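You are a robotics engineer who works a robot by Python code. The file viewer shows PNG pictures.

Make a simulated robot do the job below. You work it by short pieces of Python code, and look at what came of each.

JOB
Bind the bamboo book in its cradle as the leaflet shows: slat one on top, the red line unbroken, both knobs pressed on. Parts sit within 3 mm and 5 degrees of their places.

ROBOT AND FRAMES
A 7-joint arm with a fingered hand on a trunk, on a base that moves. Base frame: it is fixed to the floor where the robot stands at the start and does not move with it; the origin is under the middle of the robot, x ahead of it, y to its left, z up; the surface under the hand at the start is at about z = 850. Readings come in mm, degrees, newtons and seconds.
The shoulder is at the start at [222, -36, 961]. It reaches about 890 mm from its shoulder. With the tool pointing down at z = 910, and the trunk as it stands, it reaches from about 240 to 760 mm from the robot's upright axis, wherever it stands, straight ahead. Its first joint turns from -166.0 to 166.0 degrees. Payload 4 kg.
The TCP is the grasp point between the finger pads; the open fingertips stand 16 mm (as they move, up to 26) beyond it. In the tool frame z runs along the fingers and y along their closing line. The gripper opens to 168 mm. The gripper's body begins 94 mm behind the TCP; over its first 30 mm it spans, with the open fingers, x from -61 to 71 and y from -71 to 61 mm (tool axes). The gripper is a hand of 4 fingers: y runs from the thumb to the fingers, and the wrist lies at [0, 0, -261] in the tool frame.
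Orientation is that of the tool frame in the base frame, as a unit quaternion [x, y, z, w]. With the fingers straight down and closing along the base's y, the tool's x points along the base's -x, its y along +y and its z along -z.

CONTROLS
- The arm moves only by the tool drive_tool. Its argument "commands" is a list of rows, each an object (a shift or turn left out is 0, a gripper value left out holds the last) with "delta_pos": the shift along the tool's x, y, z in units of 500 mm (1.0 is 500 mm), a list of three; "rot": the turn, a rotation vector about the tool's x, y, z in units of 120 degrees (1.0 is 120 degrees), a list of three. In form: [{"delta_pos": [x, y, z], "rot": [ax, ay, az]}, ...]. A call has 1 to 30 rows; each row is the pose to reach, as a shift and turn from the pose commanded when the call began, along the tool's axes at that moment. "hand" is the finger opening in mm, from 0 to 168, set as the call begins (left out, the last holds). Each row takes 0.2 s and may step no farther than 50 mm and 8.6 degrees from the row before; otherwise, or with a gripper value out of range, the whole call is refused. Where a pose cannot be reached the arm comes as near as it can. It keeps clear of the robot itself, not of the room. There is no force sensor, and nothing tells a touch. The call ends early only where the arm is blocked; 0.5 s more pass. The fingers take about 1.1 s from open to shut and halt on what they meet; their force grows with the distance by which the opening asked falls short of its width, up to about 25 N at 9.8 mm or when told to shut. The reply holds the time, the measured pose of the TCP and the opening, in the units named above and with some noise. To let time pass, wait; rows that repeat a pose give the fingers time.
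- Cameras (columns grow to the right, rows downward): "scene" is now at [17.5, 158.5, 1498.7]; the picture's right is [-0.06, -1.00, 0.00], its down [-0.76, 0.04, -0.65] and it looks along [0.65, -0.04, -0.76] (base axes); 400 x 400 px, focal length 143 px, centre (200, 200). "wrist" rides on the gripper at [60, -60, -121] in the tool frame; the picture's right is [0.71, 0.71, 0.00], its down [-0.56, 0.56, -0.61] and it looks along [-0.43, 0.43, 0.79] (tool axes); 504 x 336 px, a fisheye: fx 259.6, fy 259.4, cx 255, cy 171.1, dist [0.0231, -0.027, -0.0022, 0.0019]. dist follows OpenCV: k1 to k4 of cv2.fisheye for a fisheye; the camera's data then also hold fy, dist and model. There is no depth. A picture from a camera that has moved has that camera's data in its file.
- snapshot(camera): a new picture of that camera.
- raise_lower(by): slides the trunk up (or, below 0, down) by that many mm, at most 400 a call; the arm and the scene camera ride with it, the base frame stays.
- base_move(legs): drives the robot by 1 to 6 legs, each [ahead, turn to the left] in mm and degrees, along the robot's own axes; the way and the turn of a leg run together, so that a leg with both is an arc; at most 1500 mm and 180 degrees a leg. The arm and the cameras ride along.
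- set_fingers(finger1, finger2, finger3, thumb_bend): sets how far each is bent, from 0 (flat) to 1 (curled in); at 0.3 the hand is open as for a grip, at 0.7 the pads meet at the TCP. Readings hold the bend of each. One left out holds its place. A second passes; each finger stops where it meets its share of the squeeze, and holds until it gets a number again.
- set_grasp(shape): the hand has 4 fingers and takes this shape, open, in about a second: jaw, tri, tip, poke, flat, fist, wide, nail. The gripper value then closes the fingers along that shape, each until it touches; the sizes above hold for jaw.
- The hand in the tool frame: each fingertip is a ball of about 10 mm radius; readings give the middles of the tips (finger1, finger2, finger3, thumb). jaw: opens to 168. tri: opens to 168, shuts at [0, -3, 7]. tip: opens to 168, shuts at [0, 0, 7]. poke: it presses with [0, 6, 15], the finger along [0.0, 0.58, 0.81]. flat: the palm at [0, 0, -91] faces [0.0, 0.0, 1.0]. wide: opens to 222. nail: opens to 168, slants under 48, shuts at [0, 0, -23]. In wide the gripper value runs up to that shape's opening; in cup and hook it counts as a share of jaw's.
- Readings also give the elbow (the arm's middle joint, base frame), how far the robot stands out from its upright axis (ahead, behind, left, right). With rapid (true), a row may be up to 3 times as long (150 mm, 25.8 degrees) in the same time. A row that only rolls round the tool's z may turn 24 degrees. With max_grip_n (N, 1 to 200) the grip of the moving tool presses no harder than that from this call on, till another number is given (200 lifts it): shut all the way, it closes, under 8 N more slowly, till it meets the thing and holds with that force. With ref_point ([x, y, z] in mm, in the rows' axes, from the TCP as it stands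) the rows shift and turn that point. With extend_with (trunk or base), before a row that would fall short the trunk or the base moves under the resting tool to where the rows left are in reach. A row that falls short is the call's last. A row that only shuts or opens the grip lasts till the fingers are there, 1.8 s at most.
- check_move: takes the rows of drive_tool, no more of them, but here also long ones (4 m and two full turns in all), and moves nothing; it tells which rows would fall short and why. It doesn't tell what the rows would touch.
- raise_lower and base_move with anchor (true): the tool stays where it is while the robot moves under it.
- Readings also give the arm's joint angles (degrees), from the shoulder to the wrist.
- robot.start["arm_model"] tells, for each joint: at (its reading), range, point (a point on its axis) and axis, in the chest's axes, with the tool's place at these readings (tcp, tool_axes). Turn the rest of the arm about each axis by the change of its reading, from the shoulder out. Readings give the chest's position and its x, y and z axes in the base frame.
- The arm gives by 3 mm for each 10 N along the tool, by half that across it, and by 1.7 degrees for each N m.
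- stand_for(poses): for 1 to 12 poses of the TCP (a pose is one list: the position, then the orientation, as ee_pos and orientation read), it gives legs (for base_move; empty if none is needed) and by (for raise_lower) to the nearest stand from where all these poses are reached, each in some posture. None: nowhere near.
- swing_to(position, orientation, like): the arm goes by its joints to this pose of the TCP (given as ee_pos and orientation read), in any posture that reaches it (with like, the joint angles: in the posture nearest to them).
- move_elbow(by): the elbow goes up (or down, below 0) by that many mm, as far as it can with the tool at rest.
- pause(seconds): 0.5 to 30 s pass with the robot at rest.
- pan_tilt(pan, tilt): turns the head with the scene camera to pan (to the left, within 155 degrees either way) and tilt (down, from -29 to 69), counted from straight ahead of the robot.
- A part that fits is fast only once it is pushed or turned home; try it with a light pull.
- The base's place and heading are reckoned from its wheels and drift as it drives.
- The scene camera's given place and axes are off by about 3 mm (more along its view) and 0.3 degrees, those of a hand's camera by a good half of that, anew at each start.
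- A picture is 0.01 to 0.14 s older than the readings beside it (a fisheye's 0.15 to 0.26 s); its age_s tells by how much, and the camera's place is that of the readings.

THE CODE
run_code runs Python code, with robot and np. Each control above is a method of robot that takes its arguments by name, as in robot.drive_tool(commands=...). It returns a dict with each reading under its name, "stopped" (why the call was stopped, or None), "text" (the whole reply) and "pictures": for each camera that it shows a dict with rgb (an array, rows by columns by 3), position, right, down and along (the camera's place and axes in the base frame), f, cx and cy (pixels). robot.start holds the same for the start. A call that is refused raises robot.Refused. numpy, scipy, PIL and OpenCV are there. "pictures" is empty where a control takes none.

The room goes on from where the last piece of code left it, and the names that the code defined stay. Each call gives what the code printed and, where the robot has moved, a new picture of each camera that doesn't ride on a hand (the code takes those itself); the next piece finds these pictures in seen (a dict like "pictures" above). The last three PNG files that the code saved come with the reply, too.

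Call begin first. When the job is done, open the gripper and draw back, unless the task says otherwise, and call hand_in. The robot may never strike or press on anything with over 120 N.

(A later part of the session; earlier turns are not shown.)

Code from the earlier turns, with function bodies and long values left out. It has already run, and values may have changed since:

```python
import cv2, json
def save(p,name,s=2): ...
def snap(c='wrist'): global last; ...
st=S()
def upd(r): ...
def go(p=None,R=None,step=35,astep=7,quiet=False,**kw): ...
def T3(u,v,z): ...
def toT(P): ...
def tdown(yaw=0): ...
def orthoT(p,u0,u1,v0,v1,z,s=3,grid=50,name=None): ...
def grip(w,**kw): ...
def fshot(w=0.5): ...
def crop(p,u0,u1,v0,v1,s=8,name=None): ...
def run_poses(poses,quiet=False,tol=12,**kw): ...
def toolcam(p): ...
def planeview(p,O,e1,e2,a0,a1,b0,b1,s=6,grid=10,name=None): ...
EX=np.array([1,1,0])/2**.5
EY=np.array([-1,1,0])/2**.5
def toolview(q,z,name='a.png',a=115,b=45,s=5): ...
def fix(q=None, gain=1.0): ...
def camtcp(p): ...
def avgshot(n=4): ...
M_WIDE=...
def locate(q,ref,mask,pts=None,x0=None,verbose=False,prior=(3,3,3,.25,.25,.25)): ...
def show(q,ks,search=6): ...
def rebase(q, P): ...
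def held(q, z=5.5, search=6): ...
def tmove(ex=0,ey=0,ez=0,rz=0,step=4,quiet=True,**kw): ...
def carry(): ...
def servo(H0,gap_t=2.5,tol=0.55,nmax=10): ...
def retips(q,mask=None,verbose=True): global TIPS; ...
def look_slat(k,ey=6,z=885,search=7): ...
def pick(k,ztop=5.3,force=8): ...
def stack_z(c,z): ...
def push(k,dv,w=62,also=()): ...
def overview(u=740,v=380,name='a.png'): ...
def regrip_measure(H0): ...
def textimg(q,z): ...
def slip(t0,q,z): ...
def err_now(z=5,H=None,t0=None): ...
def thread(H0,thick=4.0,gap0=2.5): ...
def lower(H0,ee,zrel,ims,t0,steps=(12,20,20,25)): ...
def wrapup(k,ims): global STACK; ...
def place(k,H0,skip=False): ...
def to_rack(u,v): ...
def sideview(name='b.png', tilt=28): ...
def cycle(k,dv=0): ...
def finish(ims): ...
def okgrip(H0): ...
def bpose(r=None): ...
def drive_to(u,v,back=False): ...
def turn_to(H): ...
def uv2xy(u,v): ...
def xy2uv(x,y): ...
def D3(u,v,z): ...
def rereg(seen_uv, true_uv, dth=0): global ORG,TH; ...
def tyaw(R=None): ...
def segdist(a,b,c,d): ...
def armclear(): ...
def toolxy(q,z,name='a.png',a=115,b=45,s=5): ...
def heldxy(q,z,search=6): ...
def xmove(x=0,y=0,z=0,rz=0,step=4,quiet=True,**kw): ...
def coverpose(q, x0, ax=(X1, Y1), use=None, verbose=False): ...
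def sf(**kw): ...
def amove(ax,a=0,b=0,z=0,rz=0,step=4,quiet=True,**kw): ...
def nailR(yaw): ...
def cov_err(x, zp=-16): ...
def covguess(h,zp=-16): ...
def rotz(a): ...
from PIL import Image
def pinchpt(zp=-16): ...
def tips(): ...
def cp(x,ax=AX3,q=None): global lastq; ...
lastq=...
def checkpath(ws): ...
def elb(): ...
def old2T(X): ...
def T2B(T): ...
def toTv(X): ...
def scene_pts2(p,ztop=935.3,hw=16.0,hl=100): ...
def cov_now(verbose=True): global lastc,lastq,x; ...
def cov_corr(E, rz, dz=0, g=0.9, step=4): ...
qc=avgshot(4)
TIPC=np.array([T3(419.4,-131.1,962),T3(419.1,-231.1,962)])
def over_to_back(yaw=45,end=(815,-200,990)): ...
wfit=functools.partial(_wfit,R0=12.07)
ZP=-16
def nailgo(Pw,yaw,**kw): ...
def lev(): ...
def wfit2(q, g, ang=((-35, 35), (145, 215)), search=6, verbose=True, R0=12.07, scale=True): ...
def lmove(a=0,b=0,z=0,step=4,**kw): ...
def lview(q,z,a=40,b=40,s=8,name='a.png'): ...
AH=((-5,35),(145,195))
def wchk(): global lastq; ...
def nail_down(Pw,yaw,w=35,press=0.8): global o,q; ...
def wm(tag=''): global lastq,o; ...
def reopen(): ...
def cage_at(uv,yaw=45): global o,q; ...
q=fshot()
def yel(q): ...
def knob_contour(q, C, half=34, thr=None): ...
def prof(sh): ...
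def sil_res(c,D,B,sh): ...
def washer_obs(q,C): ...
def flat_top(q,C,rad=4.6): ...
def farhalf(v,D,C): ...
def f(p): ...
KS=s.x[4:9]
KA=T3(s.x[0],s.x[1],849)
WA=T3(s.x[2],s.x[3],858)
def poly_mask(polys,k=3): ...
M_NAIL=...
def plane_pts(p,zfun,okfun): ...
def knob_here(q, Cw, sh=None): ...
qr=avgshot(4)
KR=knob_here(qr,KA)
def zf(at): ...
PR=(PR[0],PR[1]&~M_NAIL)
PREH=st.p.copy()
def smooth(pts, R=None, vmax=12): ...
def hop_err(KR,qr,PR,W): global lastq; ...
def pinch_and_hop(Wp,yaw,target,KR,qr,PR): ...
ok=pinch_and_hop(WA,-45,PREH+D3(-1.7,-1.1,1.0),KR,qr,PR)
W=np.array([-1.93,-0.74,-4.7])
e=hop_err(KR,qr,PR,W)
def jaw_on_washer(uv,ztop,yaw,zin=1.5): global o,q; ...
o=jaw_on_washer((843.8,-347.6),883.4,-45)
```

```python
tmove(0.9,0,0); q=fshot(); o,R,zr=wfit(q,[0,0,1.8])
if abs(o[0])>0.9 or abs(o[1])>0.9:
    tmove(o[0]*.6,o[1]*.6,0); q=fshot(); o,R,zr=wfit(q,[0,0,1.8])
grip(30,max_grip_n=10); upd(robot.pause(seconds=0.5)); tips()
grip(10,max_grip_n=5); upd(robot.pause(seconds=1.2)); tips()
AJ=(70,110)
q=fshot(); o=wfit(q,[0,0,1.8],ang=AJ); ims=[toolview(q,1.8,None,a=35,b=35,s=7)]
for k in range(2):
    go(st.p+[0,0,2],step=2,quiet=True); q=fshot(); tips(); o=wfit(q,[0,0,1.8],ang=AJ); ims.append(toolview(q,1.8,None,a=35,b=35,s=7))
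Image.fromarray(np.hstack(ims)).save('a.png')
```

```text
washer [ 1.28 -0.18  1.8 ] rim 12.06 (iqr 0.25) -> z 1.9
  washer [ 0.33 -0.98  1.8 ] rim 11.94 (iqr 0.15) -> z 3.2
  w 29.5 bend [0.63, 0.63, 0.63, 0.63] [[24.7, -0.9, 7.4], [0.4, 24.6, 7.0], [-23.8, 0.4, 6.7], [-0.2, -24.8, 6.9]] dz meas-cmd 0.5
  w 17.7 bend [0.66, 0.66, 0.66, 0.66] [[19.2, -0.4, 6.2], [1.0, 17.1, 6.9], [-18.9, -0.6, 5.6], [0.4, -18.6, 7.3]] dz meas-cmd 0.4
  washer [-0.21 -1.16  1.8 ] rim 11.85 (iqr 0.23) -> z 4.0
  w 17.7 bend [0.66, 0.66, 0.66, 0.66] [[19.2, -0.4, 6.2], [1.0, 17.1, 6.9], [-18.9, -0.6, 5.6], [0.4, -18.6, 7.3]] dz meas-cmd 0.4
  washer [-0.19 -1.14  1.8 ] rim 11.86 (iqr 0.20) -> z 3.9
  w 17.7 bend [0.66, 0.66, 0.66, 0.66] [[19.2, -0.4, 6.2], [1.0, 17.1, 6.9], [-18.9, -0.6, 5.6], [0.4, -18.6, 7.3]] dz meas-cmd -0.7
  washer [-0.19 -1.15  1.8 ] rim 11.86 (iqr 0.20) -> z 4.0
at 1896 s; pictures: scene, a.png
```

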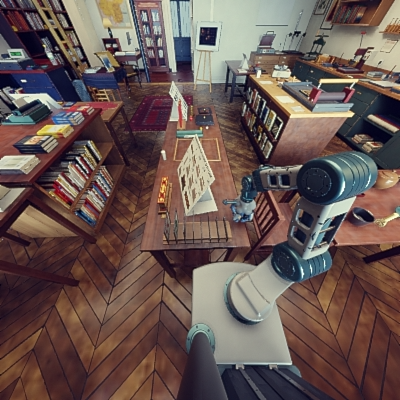

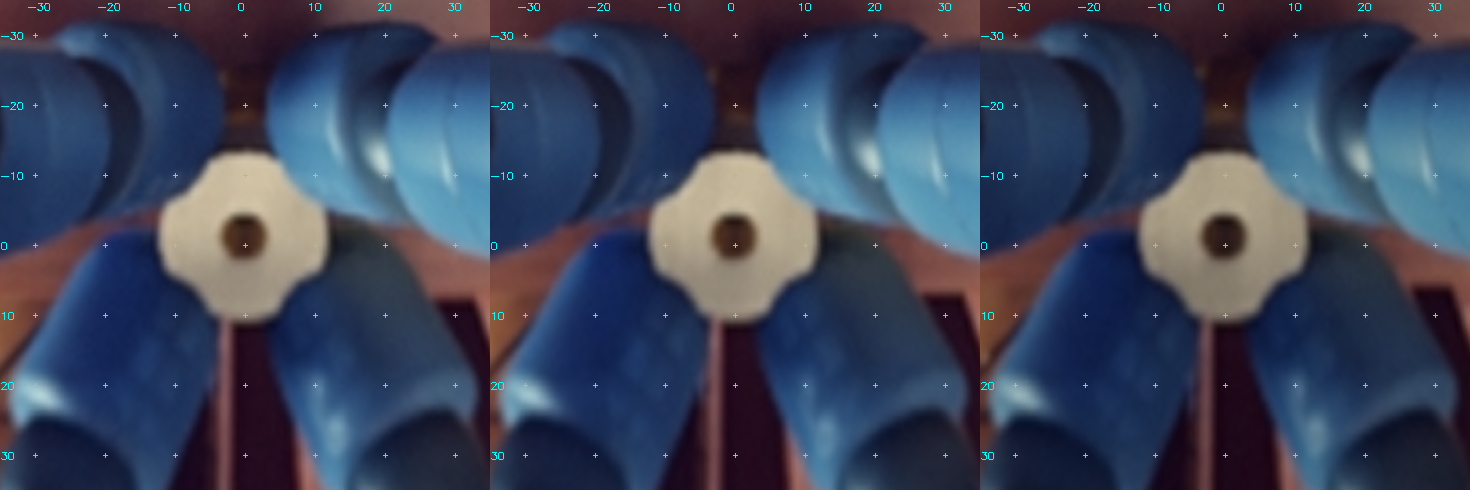

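```python
q0=q
go(st.p+[0,0,5],step=2,quiet=True); q=fshot(); tips(); o=wfit(q,[0,0,3.5],ang=AJ)
g=lambda im: np.clip(255*(im/255.)**0.6,0,255).astype(np.uint8)
Image.fromarray(np.hstack([g(crop(q0,225,285,110,185,s=10)),g(crop(q,225,285,110,185,s=10))])).save('a.png')
```

```text
w 17.7 bend [0.66, 0.66, 0.66, 0.66] [[19.2, -0.4, 6.2], [1.0, 17.1, 6.9], [-18.9, -0.6, 5.6], [0.4, -18.6, 7.3]] dz meas-cmd -0.9
  washer [-0.18 -0.02  3.5 ] rim 12.09 (iqr 0.19) -> z 3.3
at 1898 s; pictures: scene, a.png
```

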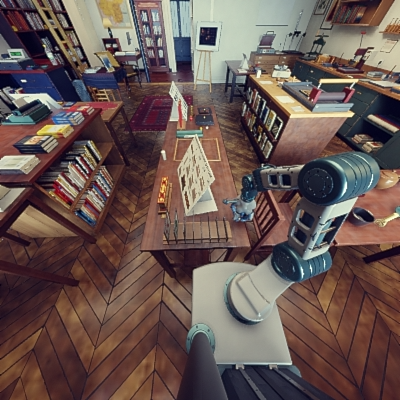

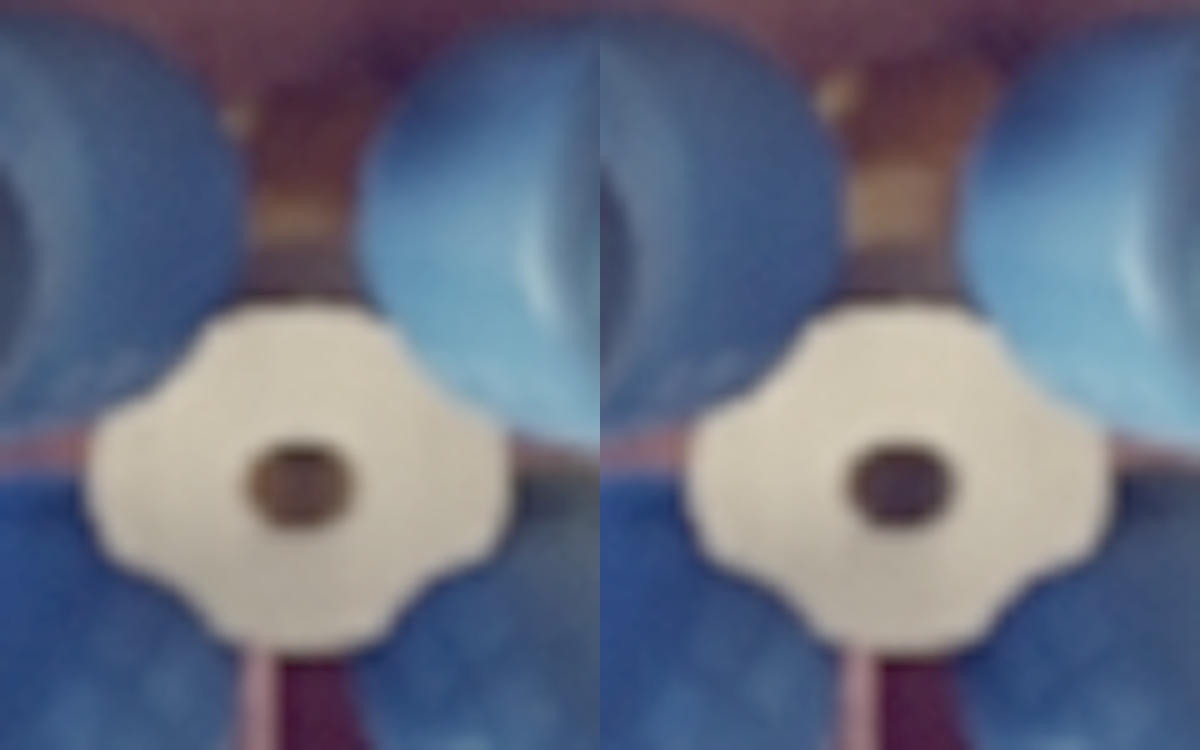

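```python
def jchk(tag=''):
    global lastq
    lastq=fshot(); print(tag,toT(st.p),'w',st.r['width'],end=''); r=wfit(lastq,[0,0,3.4],ang=AJ,search=3)
    if r is None or np.abs(r[0][:2]).max()>1.3 or st.r['width']<14: raise RuntimeError('washer moved')
    return r[0]
go(st.p+[0,0,8],step=4,quiet=True); go(T3(825,-285,903),step=8,quiet=True); go(T3(825,-285,873),step=8,quiet=True); jchk()
for k in range(5):
    p0=st.p.copy(); R0_=st.R
    run_poses([(p0+D3(0,d,z),R0_) for d,z in [(20,0),(40,4),(20,0),(0,6),(0,0),(20,6),(0,0)]],quiet=True); jchk('shake')
```

```text
[ 825. -285.  873.] w 17.0  washer [-0.4  -0.33  3.4 ] rim 12.12 (iqr 0.19) -> z 2.9
shake [ 825. -285.  873.] w 18.7  washer [-0.26 -0.1   3.4 ] rim 12.09 (iqr 0.10) -> z 3.1
shake [ 825. -285.  873.] w 18.7  washer [-0.28 -0.14  3.4 ] rim 12.06 (iqr 0.12) -> z 3.5
shake [ 825. -285.  873.] w 17.4  washer [-0.59 -0.56  3.4 ] rim 12.01 (iqr 0.13) -> z 4.0
shake [ 825. -285.  873.] w 18.0  washer [-0.57 -0.44  3.4 ] rim 12.14 (iqr 0.11) -> z 2.7
shake [ 825. -285.  873.] w 18.6  washer [-0.59 -0.52  3.4 ] rim 12.04 (iqr 0.11) -> z 3.7
at 1916 s; pictures: scene
```

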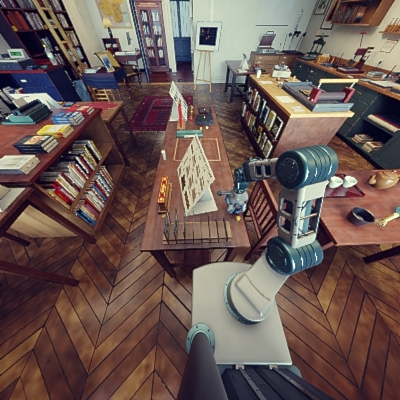

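```python
smooth([T3(825,-290,950)],vmax=14); jchk()
smooth([T3(822,-295,1140),T3(790,-305,1172),T3(650,-330,1175),T3(480,-300,1165),T3(435,-265,1110),T3(420,-233,1040),T3(419.1,-231.1,1000)],vmax=36)
jchk(); q=avgshot(3); fix(q); save(q,'w.png',3)
```

```text
[ 825. -290.  950.] w 18.3  washer [-0.5  -0.42  3.4 ] rim 12.02 (iqr 0.06) -> z 3.9
 [ 419.1 -231.1 1000. ] w 18.4  washer [-0.29 -0.48  3.4 ] rim 11.90 (iqr 0.49) -> z 5.2
at 1927 s; pictures: scene, w.png
```

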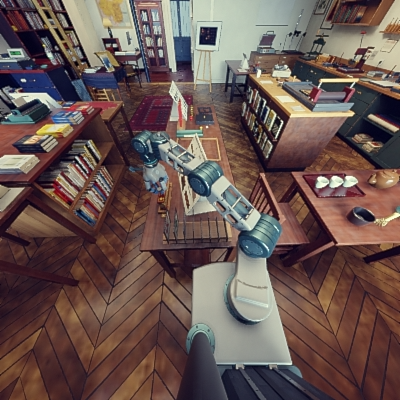

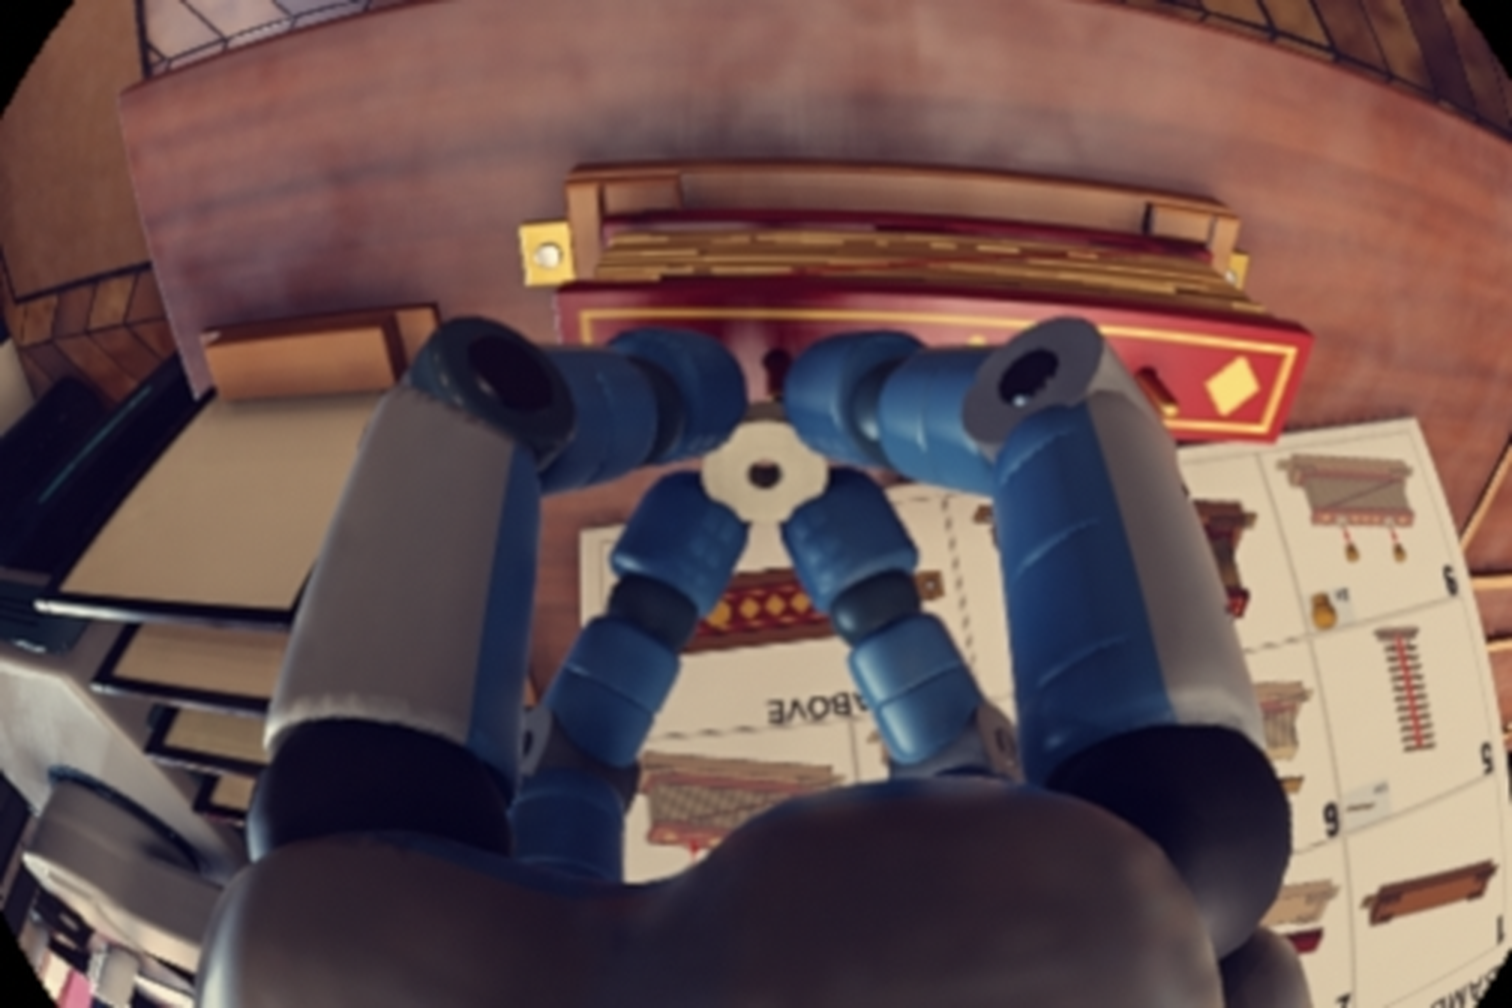

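```python
print(armclear(),elb())
M_JW=poly_mask([[(235,1008),(240,760),(340,420),(420,305),(520,305),(570,335),(700,315),(830,315),(980,335),(1020,305),(1110,305),(1195,430),(1300,760),(1310,1008),(890,1008),(880,760),(780,540),(750,540),(650,770),(640,1008)],
                [(600,1008),(620,870),(700,850),(790,780),(900,765),(900,1008)]]).astype(bool)
Pc=scene_pts2(qc,ztop=945.4,hw=19,hl=104); Pc=(Pc[0],Pc[1]&~M_WIDE.astype(bool)); PcT=(toTv(Pc[0]),Pc[1]); TIPCT=toTv(TIPC)
def post_err(k,Wb,mask,verbose=True):
    # Wb: held part's bottom centre in the tool frame; shift in (EX,EY) and gap to post tip k
    global lastq,lastc
    lastq=fshot(); c=locate(lastq,qc,mask,(T2B(PcT[0]),PcT[1])); lastc=c
    T=c['R'].inv().apply(T2B(TIPCT[k])-camtcp(c)); up=c['R'].inv().apply([0,0,1]); Tp=T+(Wb[2]-T[2])/up[2]*up
    e=np.array([(Tp@EX)-Wb[0],(Tp@EY)-Wb[1]]); gap=T[2]-Wb[2]
    if verbose: print('  cc %.2f'%c['cc'],'corr',np.round(c['x'],1),'e',e,'gap %.1f'%gap,end='')
    return e,gap
def wash_now(k):
    e,gap=post_err(k,WB,M_JW); r=wfit(lastq,[WB[0],WB[1],3.4],ang=AJ,search=3,verbose=False); print('  washer',None if r is None else r[0][:2],st.r['width']); return e,gap,r
WB=np.array([-0.3,-0.4,12.4])
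e,gap,r=wash_now(1)
for i in range(7):
    dz=min(10,gap-3) if abs(gap-3)>0.8 else 0
    tmove(e[0]*.85,e[1]*.85,dz,step=4); e,gap,r=wash_now(1)
    if np.abs(e).max()<0.5 and abs(gap-3)<1.2: break
save(lastq,'w.png',3)
```

```text
170.55967603982643 [ 643. -404. 1220.]
  cc 0.90 corr [-1.7 -2.  -1.   0.1 -0.1 -0.1] e [4.37 1.89] gap 25.2  washer [-0.27 -0.47] 18.4
  cc 0.92 corr [ 1.  -1.3 -0.7  0.2 -0.  -0.2] e [-0.57 -0.06] gap 14.8  washer [-0.27 -0.47] 18.4
  cc 0.93 corr [-1.3 -1.5 -1.6  0.1  0.2 -0.1] e [-0.26  1.15] gap 4.7  washer [-0.28 -0.46] 18.4
  cc 0.92 corr [-0.3 -1.3 -0.3  0.   0.  -0. ] e [ 1.23 -0.25] gap 2.4  washer [-0.27 -0.48] 18.4
  cc 0.92 corr [-0.2 -1.5 -0.5  0.1  0.1 -0.2] e [0.52 0.22] gap 2.4  washer [-0.27 -0.48] 18.3
  cc 0.93 corr [ 0.3 -1.7 -0.6  0.   0.1 -0.2] e [ 0.46 -0.46] gap 2.2  washer [-0.38 -0.62] 18.3
at 1933 s; pictures: scene, w.png
```

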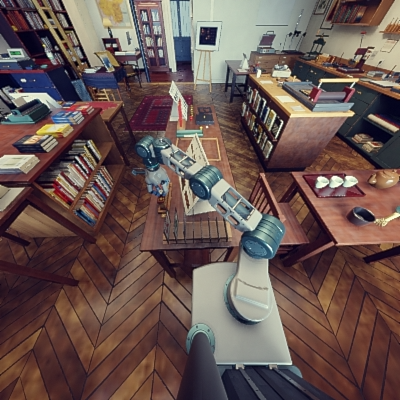

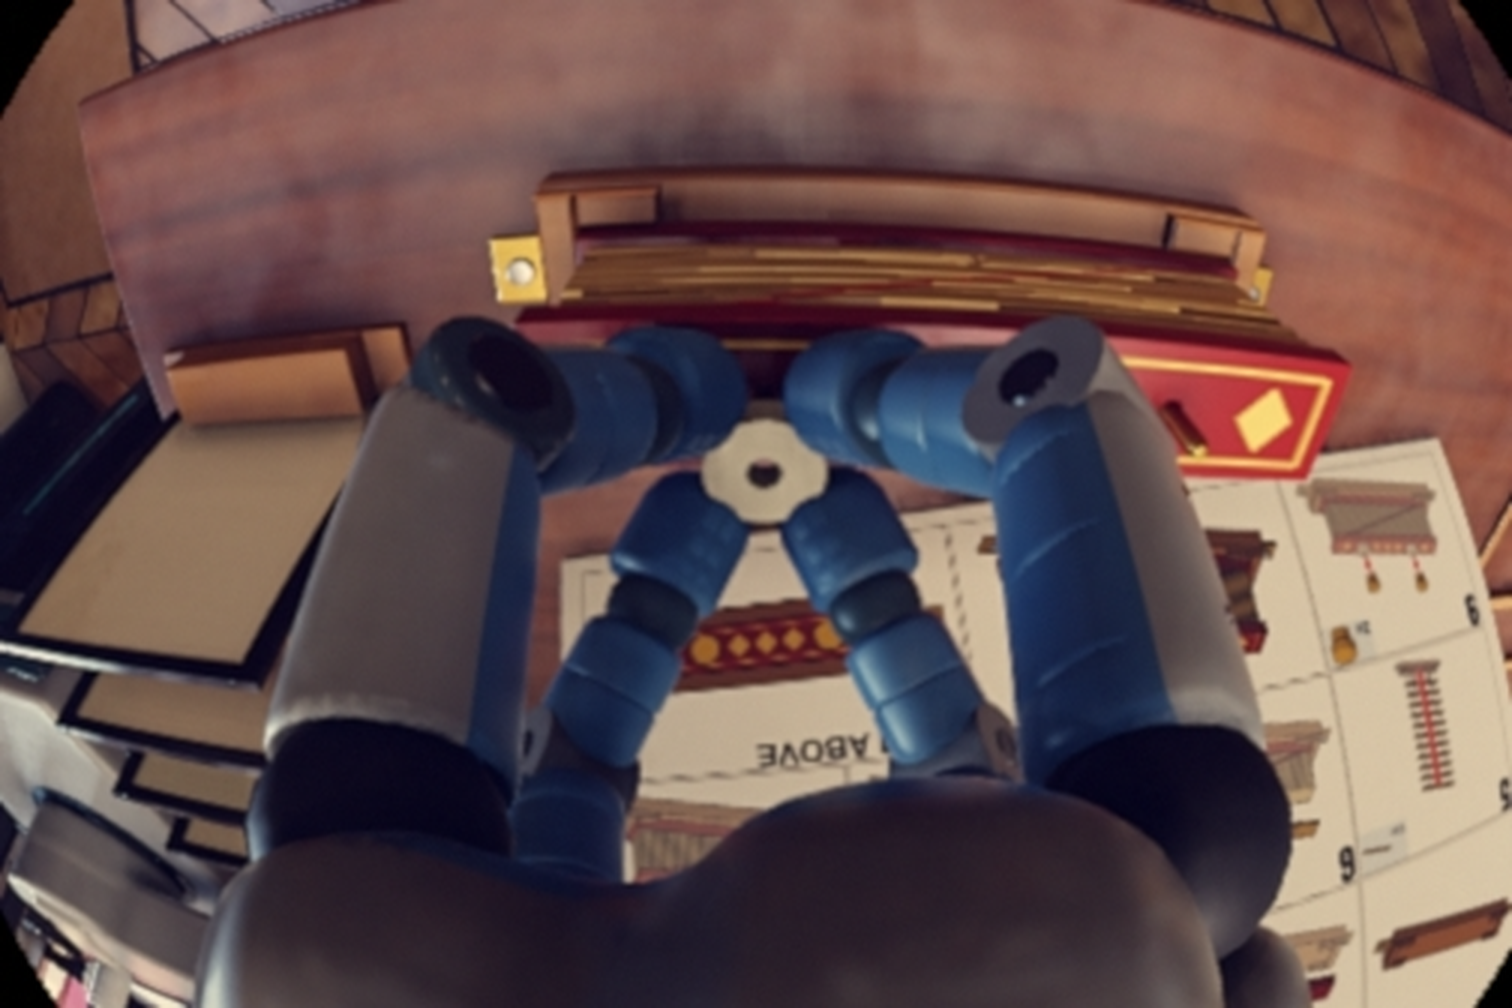

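```python
def wash_down(k):
    global e,gap,r
    w0=r[0][:2].copy(); ims=[]
    for i in range(8):
        d=min(2.2,gap+9.6)
        if d<0.7: break
        ee=np.clip(e,-1,1)*0.7; tmove(ee[0],ee[1],d,step=1.5); e,gap,r=wash_now(k); ims.append(toolview(lastq,3.4,None,a=16,b=16,s=7))
        if gap>-6 and (r is None or np.abs(r[0][:2]-w0).max()>1.0): print('washer pushed'); break
    Image.fromarray(np.hstack(ims)).save('a.png')
wash_down(1)
```

```text
cc 0.88 corr [-0.6 -0.9 -1.1 -0.   0.1 -0.2] e [-0.49 -0.52] gap 0.2  washer [-0.37 -0.63] 18.3
  cc 0.92 corr [ 0.3 -1.  -1.  -0.1  0.1 -0.2] e [-0.63 -0.49] gap -1.3  washer [-0.41 -0.57] 18.3
  cc 0.92 corr [-1.3 -1.4 -0.1 -0.   0.1 -0.2] e [-0.46 -0.31] gap -4.2  washer [-0.56 -0.68] 18.6
  cc 0.87 corr [-0.2 -1.4 -1.3 -0.   0.  -0.1] e [0.22 0.27] gap -6.2  washer [-0.33 -0.62] 18.3
  cc 0.88 corr [-0.2 -1.5 -0.4  0.1  0.2 -0.1] e [0.41 0.26] gap -8.3  washer [-0.38 -0.29] 18.4
  cc 0.86 corr [-0.4 -1.1  0.6 -0.1  0.1 -0.1] e [-0.02 -0.48] gap -9.3  washer [-0.4  -0.17] 18.4
at 1941 s; pictures: scene, a.png
```

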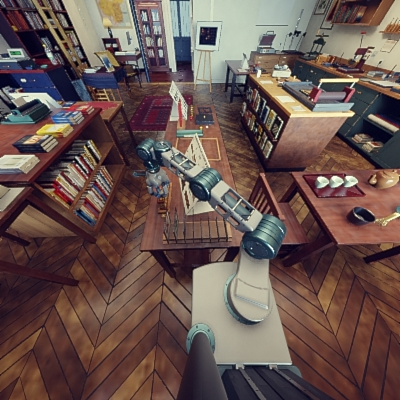

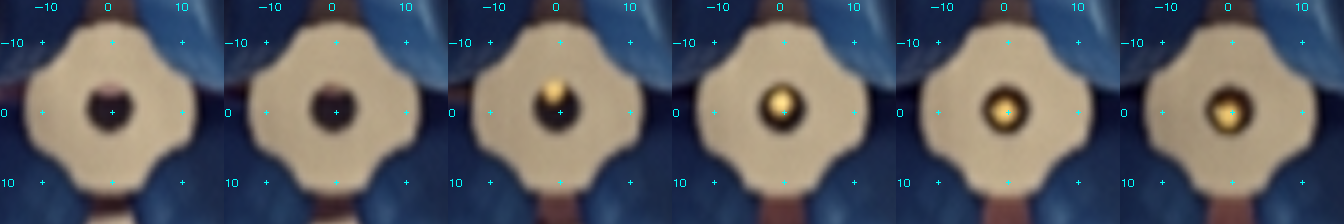

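```python
grip(36,max_grip_n=10); upd(robot.pause(seconds=0.8)); go(st.p+[0,0,30],step=8,quiet=True)
upd(robot.set_grasp(shape='wide')); go(T3(425,-181,990),tdown(-45),step=10,quiet=True)
qd=avgshot(4); save(qd,'w.png',3); cd=locate(qd,qc,M_WIDE,(T2B(PcT[0]),PcT[1]),verbose=True)
w=washer_obs(cd,T3(419.1,-231.1,954.4)); print(None if w is None else toT(w+cd['position']))
Image.fromarray(np.hstack([orthoT(cd,400,440,-251,-211,z,s=12,grid=5) for z in (954.4,962)])).save('a.png')
```

```text
corr [-0.42 -1.64 -0.28  0.1  -0.06 -0.06] cc 0.929 n 31204 sd [0.03 0.06 0.04 0.01 0.01 0.01]
[ 418.9  -230.92  953.27]
at 1947 s; pictures: scene, w.png, a.png
```

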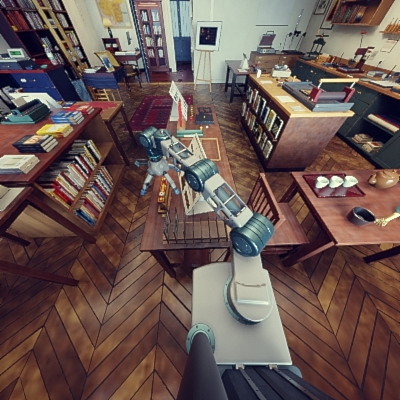

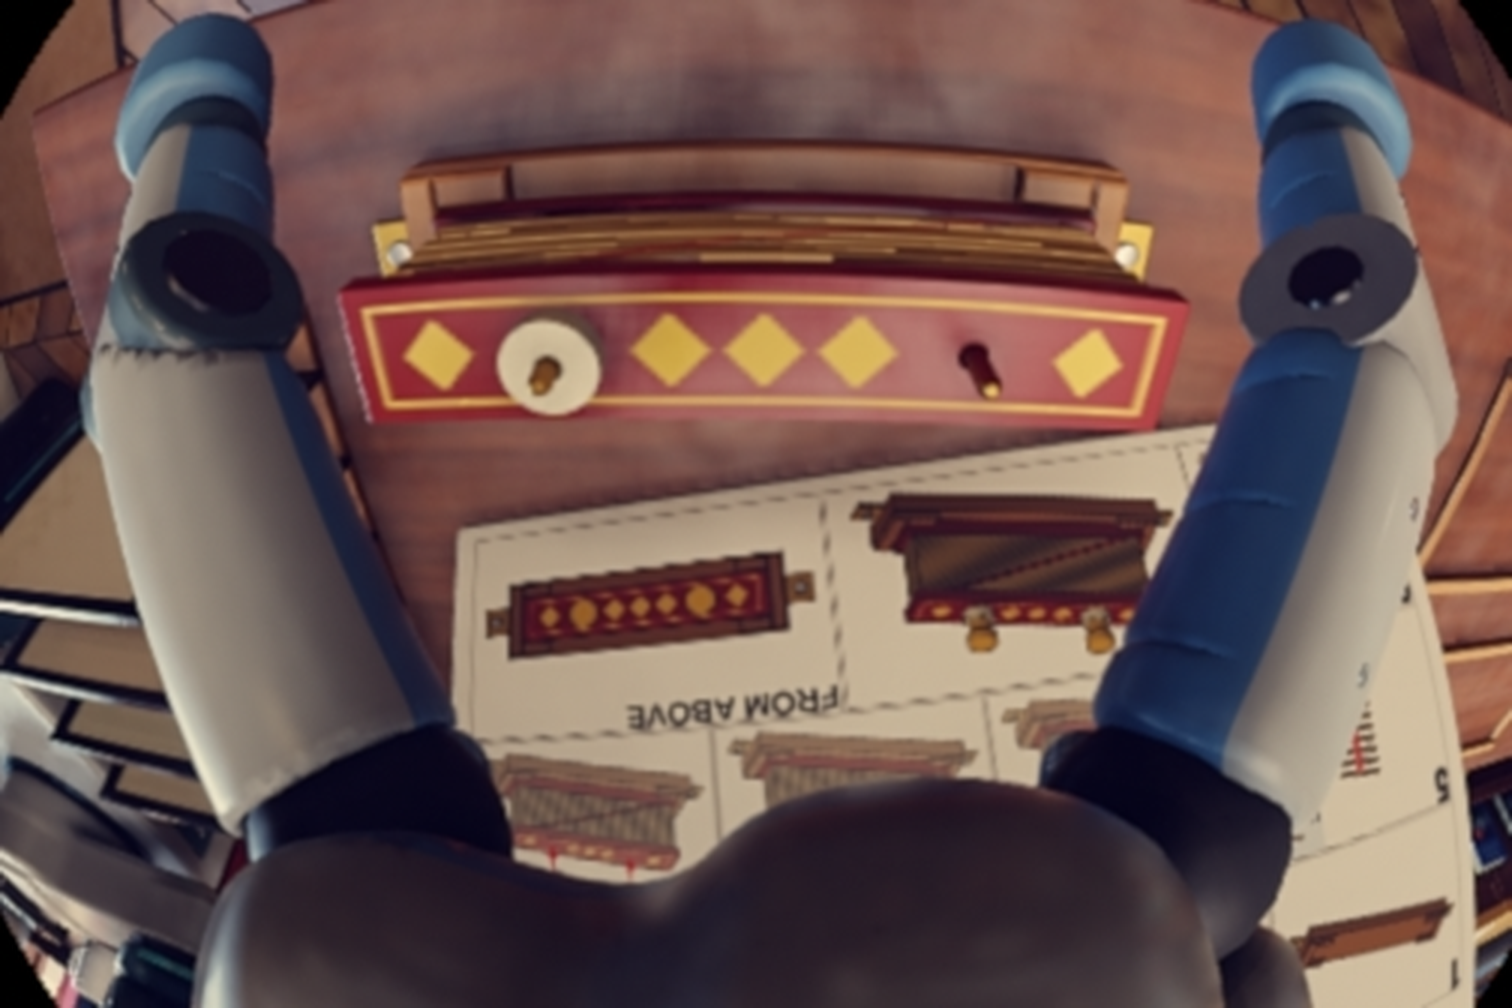

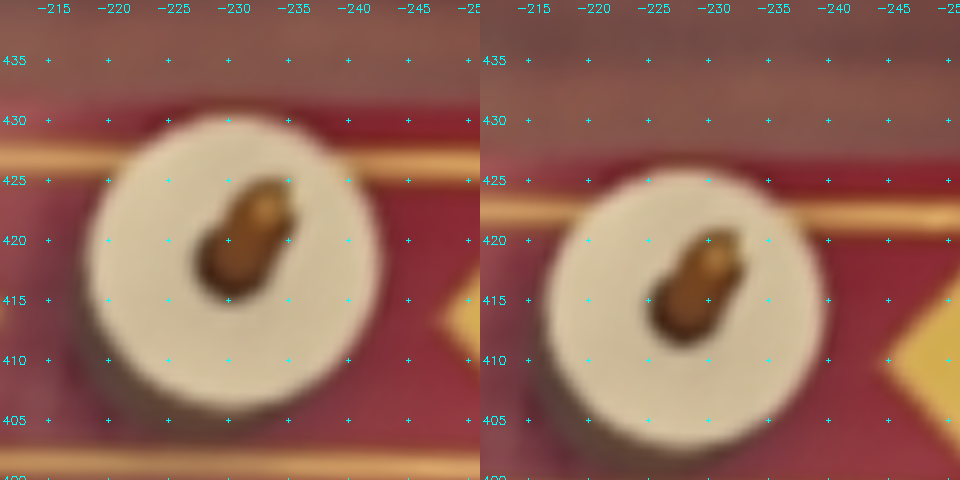

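```python
upd(robot.set_grasp(shape='jaw')); grip(50,max_grip_n=20)
over_to_back(yaw=-45,end=(843,-335,980)); print(elb(),armclear())
def knob_tool(q,Cw):
    B=knob_here(q,Cw); T=q['R'].inv().apply(B+[0,0,KS[0]]-camtcp(q)); o=np.array([T@EX,T@EY,T[2]]); print('  knob top in tool',o,'foot',toT(B)); return o,B
def jaw_on_knob(Cw,yaw,zin=-1.5):
    global q
    go(Cw+[0,0,65],tdown(yaw),step=10,quiet=True); q=fshot(); fix(q,0.5); o,B=knob_tool(q,Cw)
    for zt in (18,6,zin,zin):
        if zt==zin and np.abs(o-[0,0,zin]).max()<0.7: break
        tmove(o[0]*.9,o[1]*.9,o[2]-zt,step=4); q=fshot(); o,B=knob_tool(q,B)
    return o
o=jaw_on_knob(KA,-45); tips(); save(q,'w.png',3)
```

```text
[ 885. -586. 1371.] 155.3835156764962
  knob top in tool [-2.88 -0.63 38.17] foot [ 843.91 -347.14  849.31]
  knob top in tool [-0.89 -0.64 18.46] foot [ 843.3  -347.    849.52]
  knob top in tool [ 0.62 -0.58  3.74] foot [ 841.62 -348.29  849.23]
  knob top in tool [ 0.17  0.01 -1.1 ] foot [ 842.84 -347.4   850.28]
  w 50.5 bend [0.58, 0.58, 0.58, 0.58] [[33.7, -0.2, 6.0], [-0.3, 34.5, 6.9], [-34.1, -0.5, 5.3], [0.5, -34.7, 6.5]] dz meas-cmd -0.9
at 1966 s; pictures: scene, w.png
```

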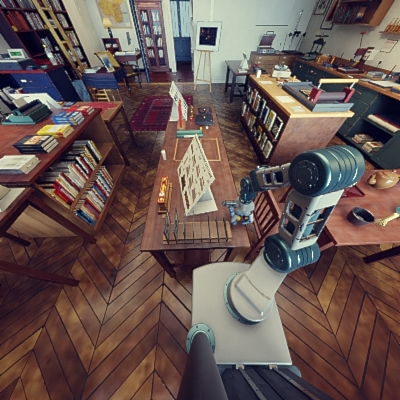

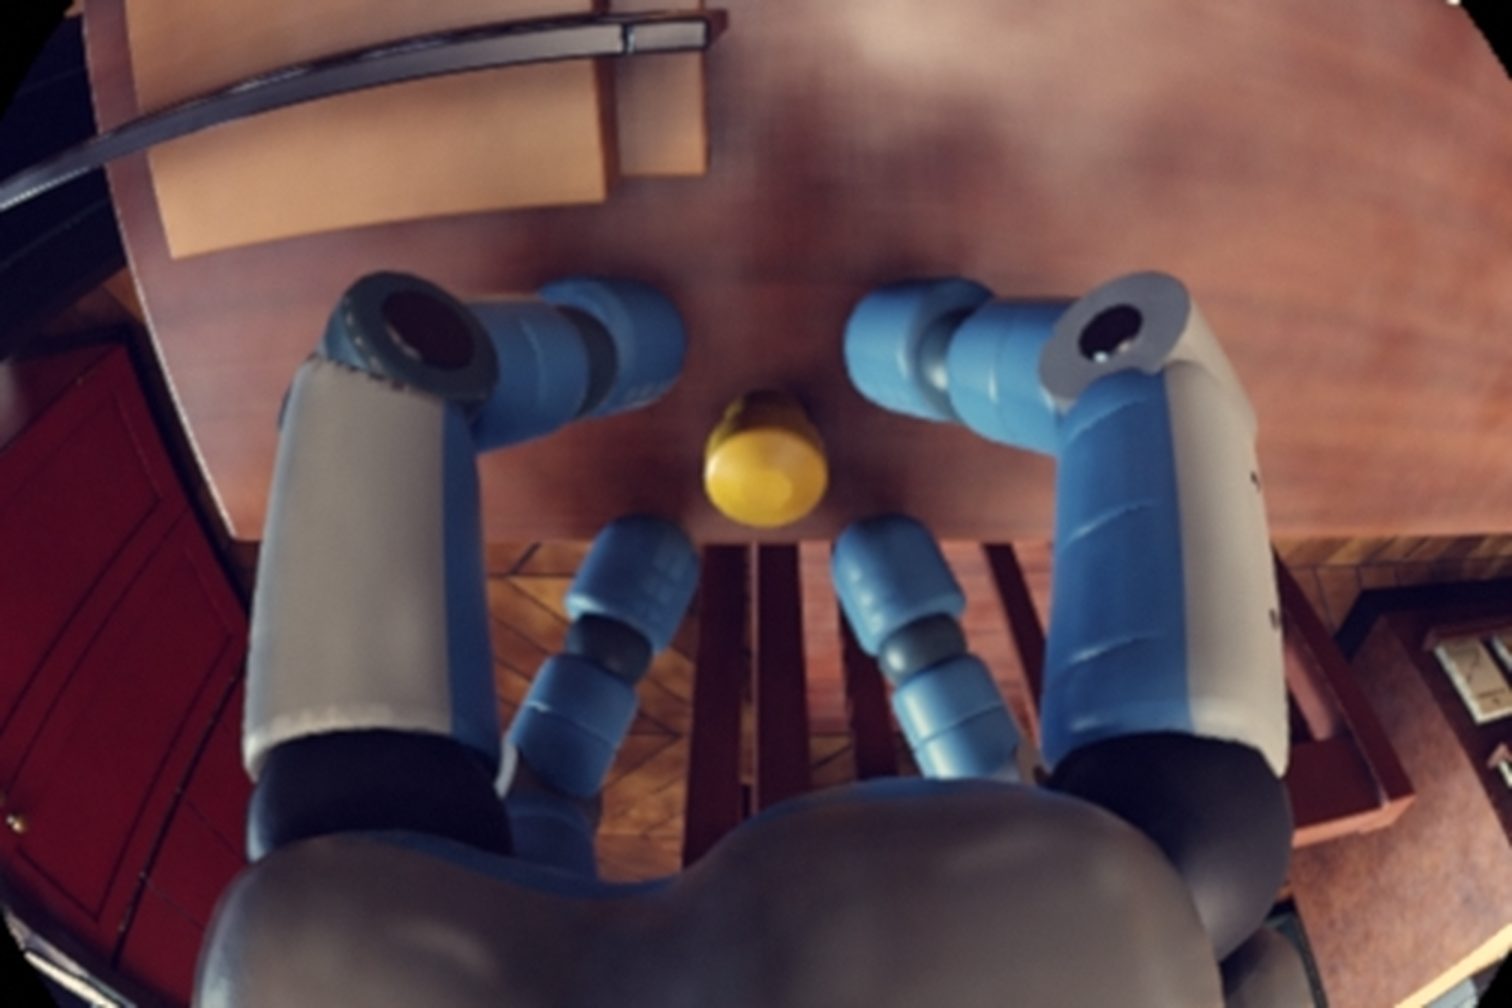

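```python
tmove(0,0,1.5); grip(30,max_grip_n=10); upd(robot.pause(seconds=0.5)); grip(8,max_grip_n=6); upd(robot.pause(seconds=1.2)); tips()
zpick=st.p[2]
def ktop(q,z=-2.6):
    # flat top of the held knob in the tool frame (assuming its depth)
    tc=toolcam(q); P=flat_top(tc,np.array([0,0,z])); return np.array([P@EX,P@EY,z])
q=fshot(); print(ktop(q)); ims=[toolview(q,-2.6,None,a=35,b=35,s=7)]
for k in range(2):
    go(st.p+[0,0,4],step=2,quiet=True); q=fshot(); tips(); print(ktop(q)); ims.append(toolview(q,-2.6,None,a=35,b=35,s=7))
Image.fromarray(np.hstack(ims)).save('a.png')
```

```text
w 24.2 bend [0.66, 0.66, 0.66, 0.64] [[19.0, 0.1, 4.4], [0.3, 19.1, 5.1], [-18.9, 0.1, 5.3], [0.2, -18.6, 6.3]] dz meas-cmd -1.2
[ 0.49 -0.92 -2.6 ]
  w 24.2 bend [0.66, 0.66, 0.66, 0.64] [[19.0, 0.1, 4.4], [0.3, 19.1, 5.1], [-18.9, 0.1, 5.3], [0.2, -18.6, 6.3]] dz meas-cmd -0.5
[-0.    5.09 -2.6 ]
  w 24.2 bend [0.66, 0.66, 0.66, 0.64] [[19.0, 0.1, 4.4], [0.3, 19.1, 5.1], [-18.9, 0.1, 5.3], [0.2, -18.6, 6.3]] dz meas-cmd 1.9
[-0.28  4.81 -2.6 ]
at 1974 s; pictures: scene, a.png
```

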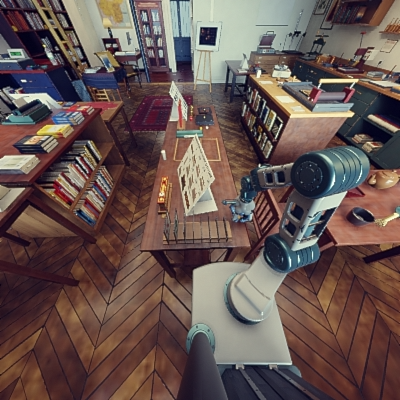

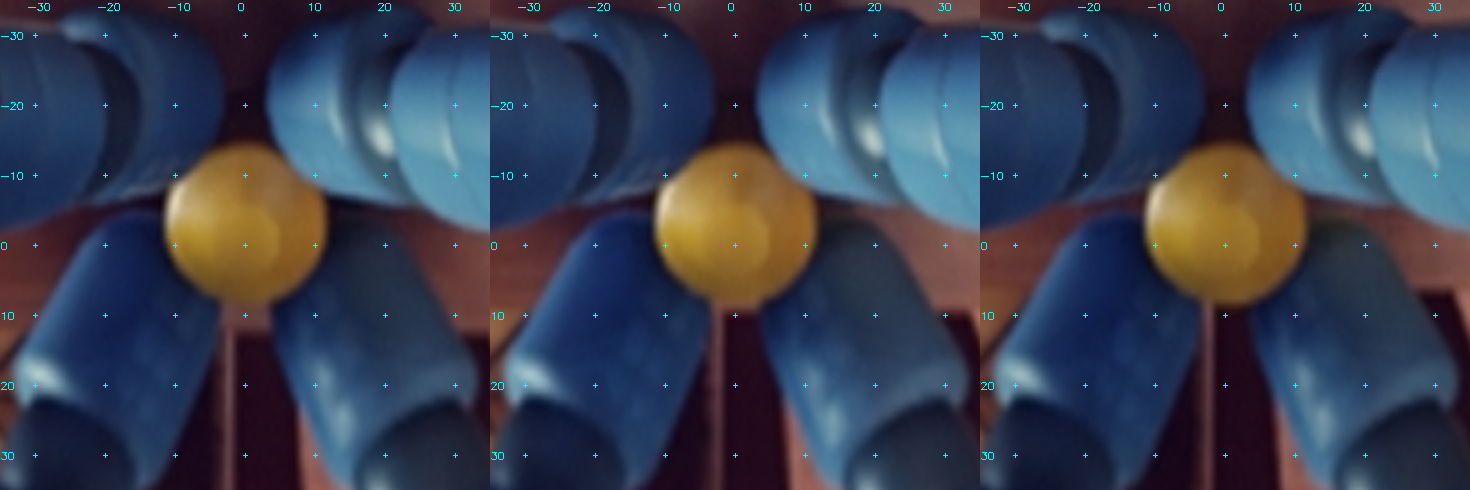

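```python
def kblob(q,z=1.3):
    # centre and size of the brass head in the tool view (plane of the head's upper rim)
    im=planeview(toolcam(q),[0,0,z],EX,EY,-18,18,-18,18,s=5,grid=0).astype(float); y=(im[...,1]-im[...,2])/(im[...,1]+im[...,2]+12)
    m=((y>0.12)&(im[...,0]>im[...,2]*1.25)).astype(np.uint8); m=cv2.morphologyEx(m,cv2.MORPH_OPEN,np.ones((9,9),np.uint8)); nl,lab,stt,cen=cv2.connectedComponentsWithStats(m)
    if nl<2: return None
    l=1+np.argmax(stt[1:,4]); return np.r_[cen[l]/5-18,np.sqrt(stt[l,4]/25/np.pi)]
def kchk(tag=''):
    global lastq
    lastq=fshot(); b=kblob(lastq); print(tag,toT(st.p),'w',st.r['width'],'knob',b,'clear',round(armclear()))
    if b is None or st.r['width']<14: raise RuntimeError('knob lost')
kchk(); smooth([T3(835,-325,900),T3(825,-300,950)],vmax=14); kchk()
smooth([T3(822,-300,1140),T3(790,-305,1175),T3(650,-330,1178),T3(480,-340,1165),T3(370,-385,1110),T3(352,-398,1050),T3(352,-400,985)],vmax=36); kchk(); print(elb())
q=avgshot(2); fix(q); save(q,'w.png',3)
```

```text
[ 842.72 -348.92  881.95] w 24.2 knob [ 0.21 -0.02 11.6 ] clear 161
 [ 825. -300.  950.] w 7.9 knob None clear 130
Traceback (most recent call last):
  File "code175", line 11, in <module>
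    kchk(); smooth([T3(835,-325,900),T3(825,-300,950)],vmax=14); kchk()
                                                                 ~~~~^^
  File "code175", line 10, in kchk
    if b is None or st.r['width']<14: raise RuntimeError('knob lost')
                                      ^^^^^^^^^^^^^^^^^^^^^^^^^^^^^^^
RuntimeError: knob lost
at 1978 s; pictures: scene
```

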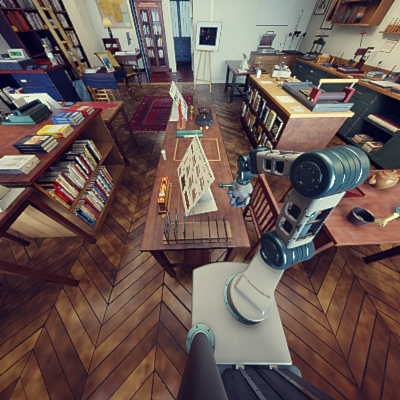

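```python
save(lastq,'b.png',2); tips()
q=fshot(); save(q,'w.png',3)
s_=snap('scene'); crop(s_,190,280,150,260,s=9,name='a.png')
```

```text
w 7.9 bend [0.68, 0.68, 0.68, 0.68] [[12.4, 0.7, 5.3], [0.2, 13.3, 5.8], [-14.0, 0.1, 6.8], [0.2, -13.0, 6.8]] dz meas-cmd -0.2
at 1979 s; pictures: scene, b.png, w.png, a.png
```

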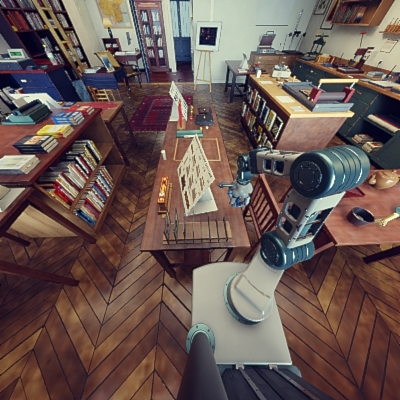

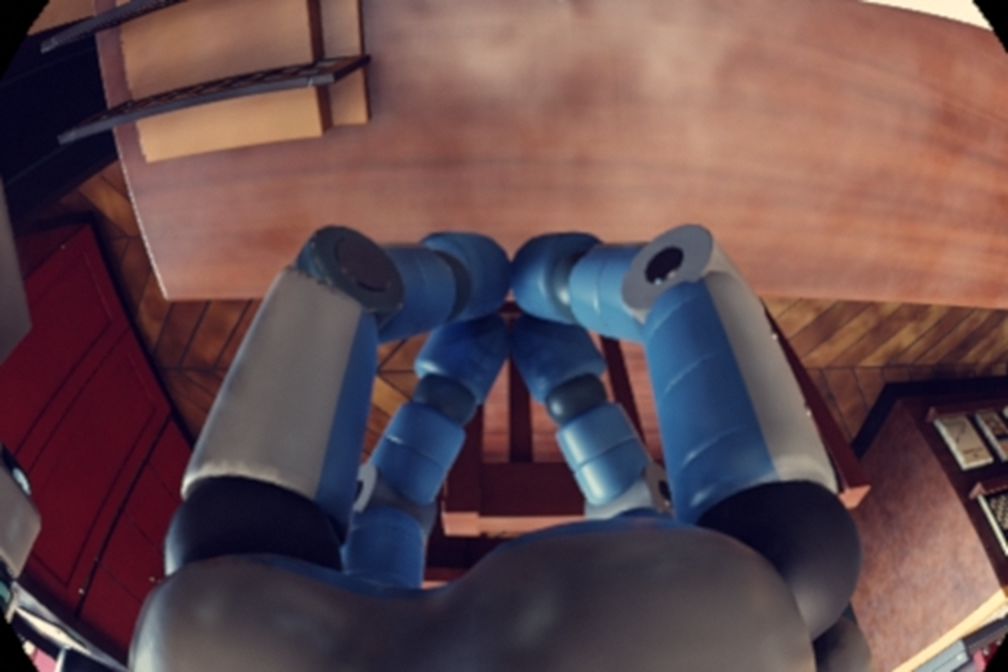

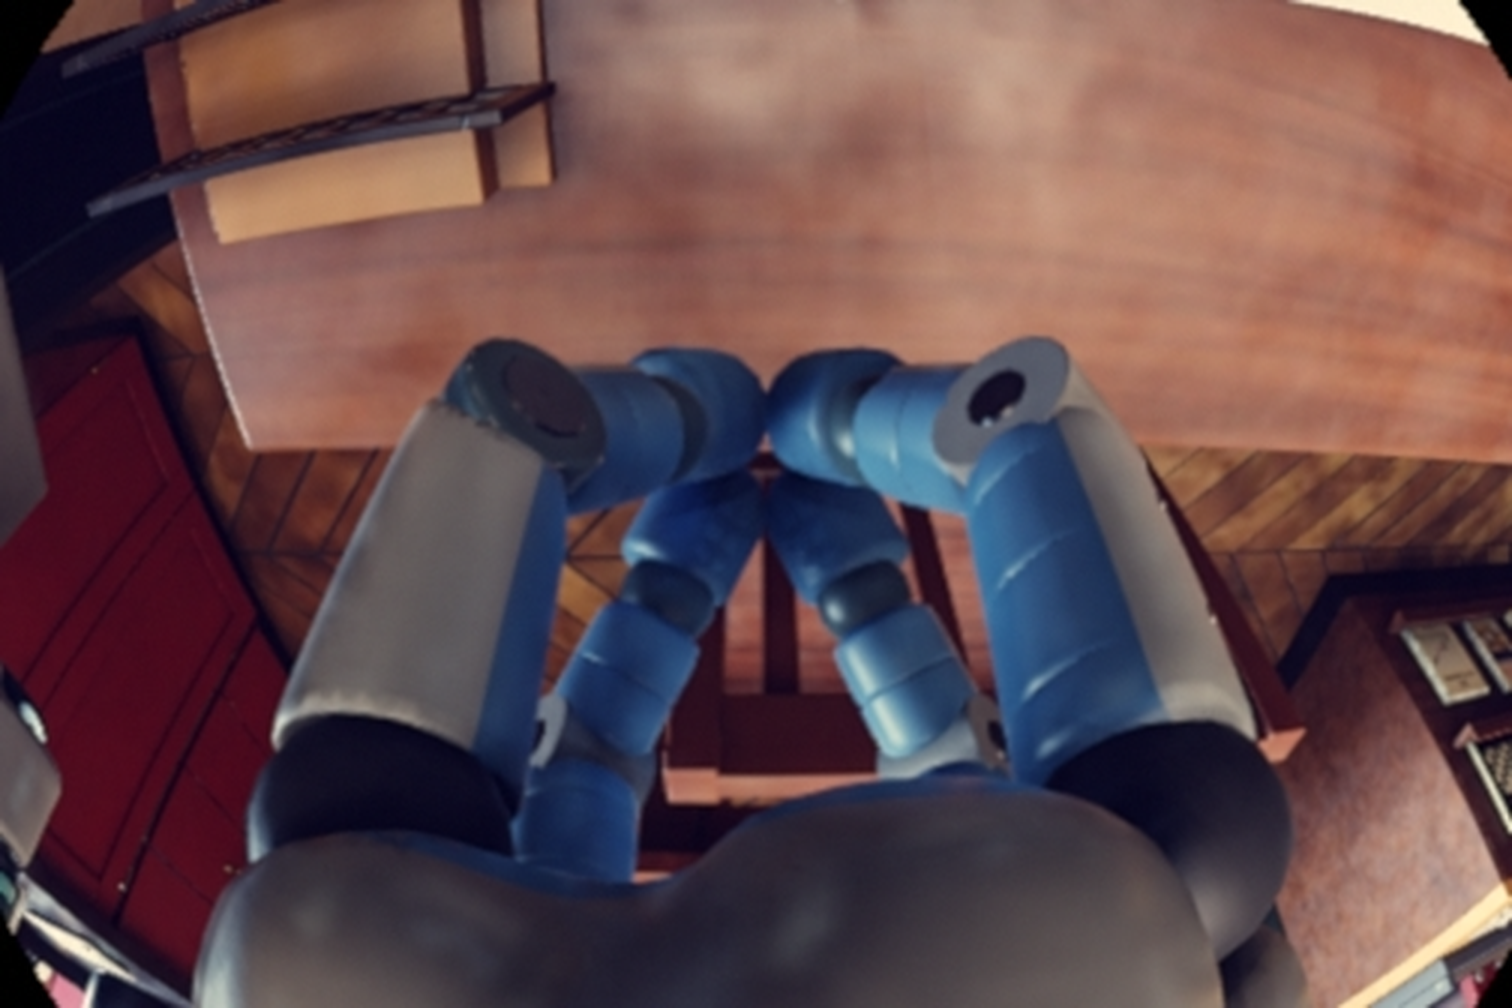

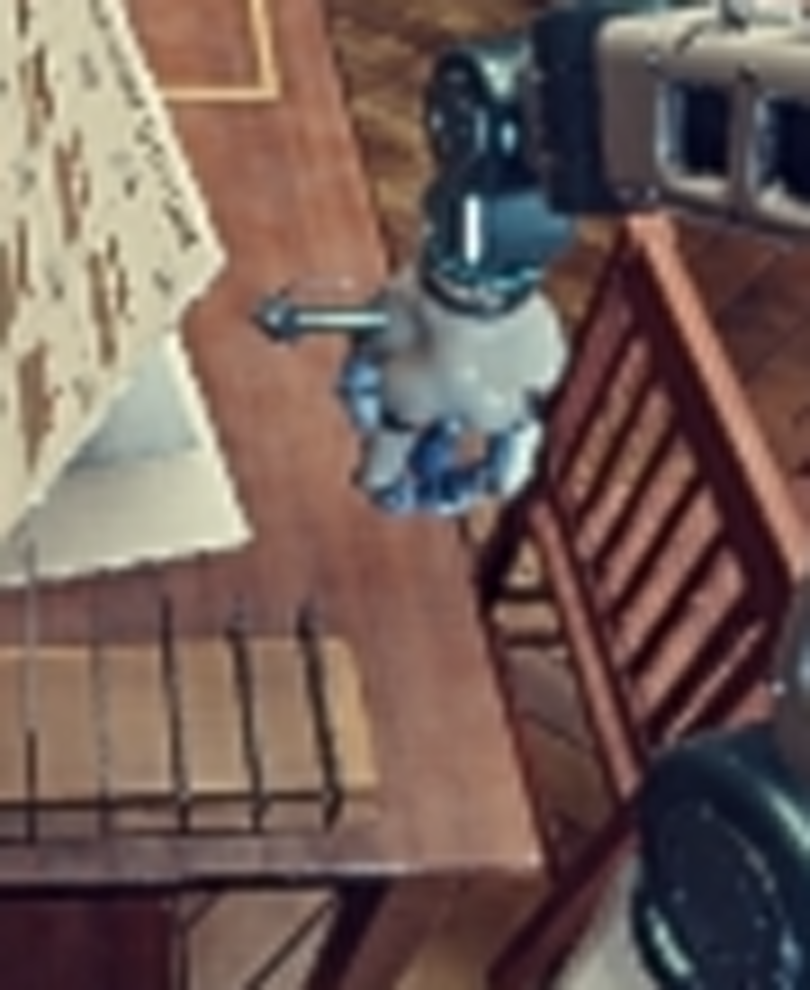

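```python
go(T3(835,-300,1010),step=15,quiet=True); upd(robot.set_grasp(shape='wide')); q=avgshot(2); save(q,'w.png',3)
```

```text
at 1982 s; pictures: scene, w.png
```

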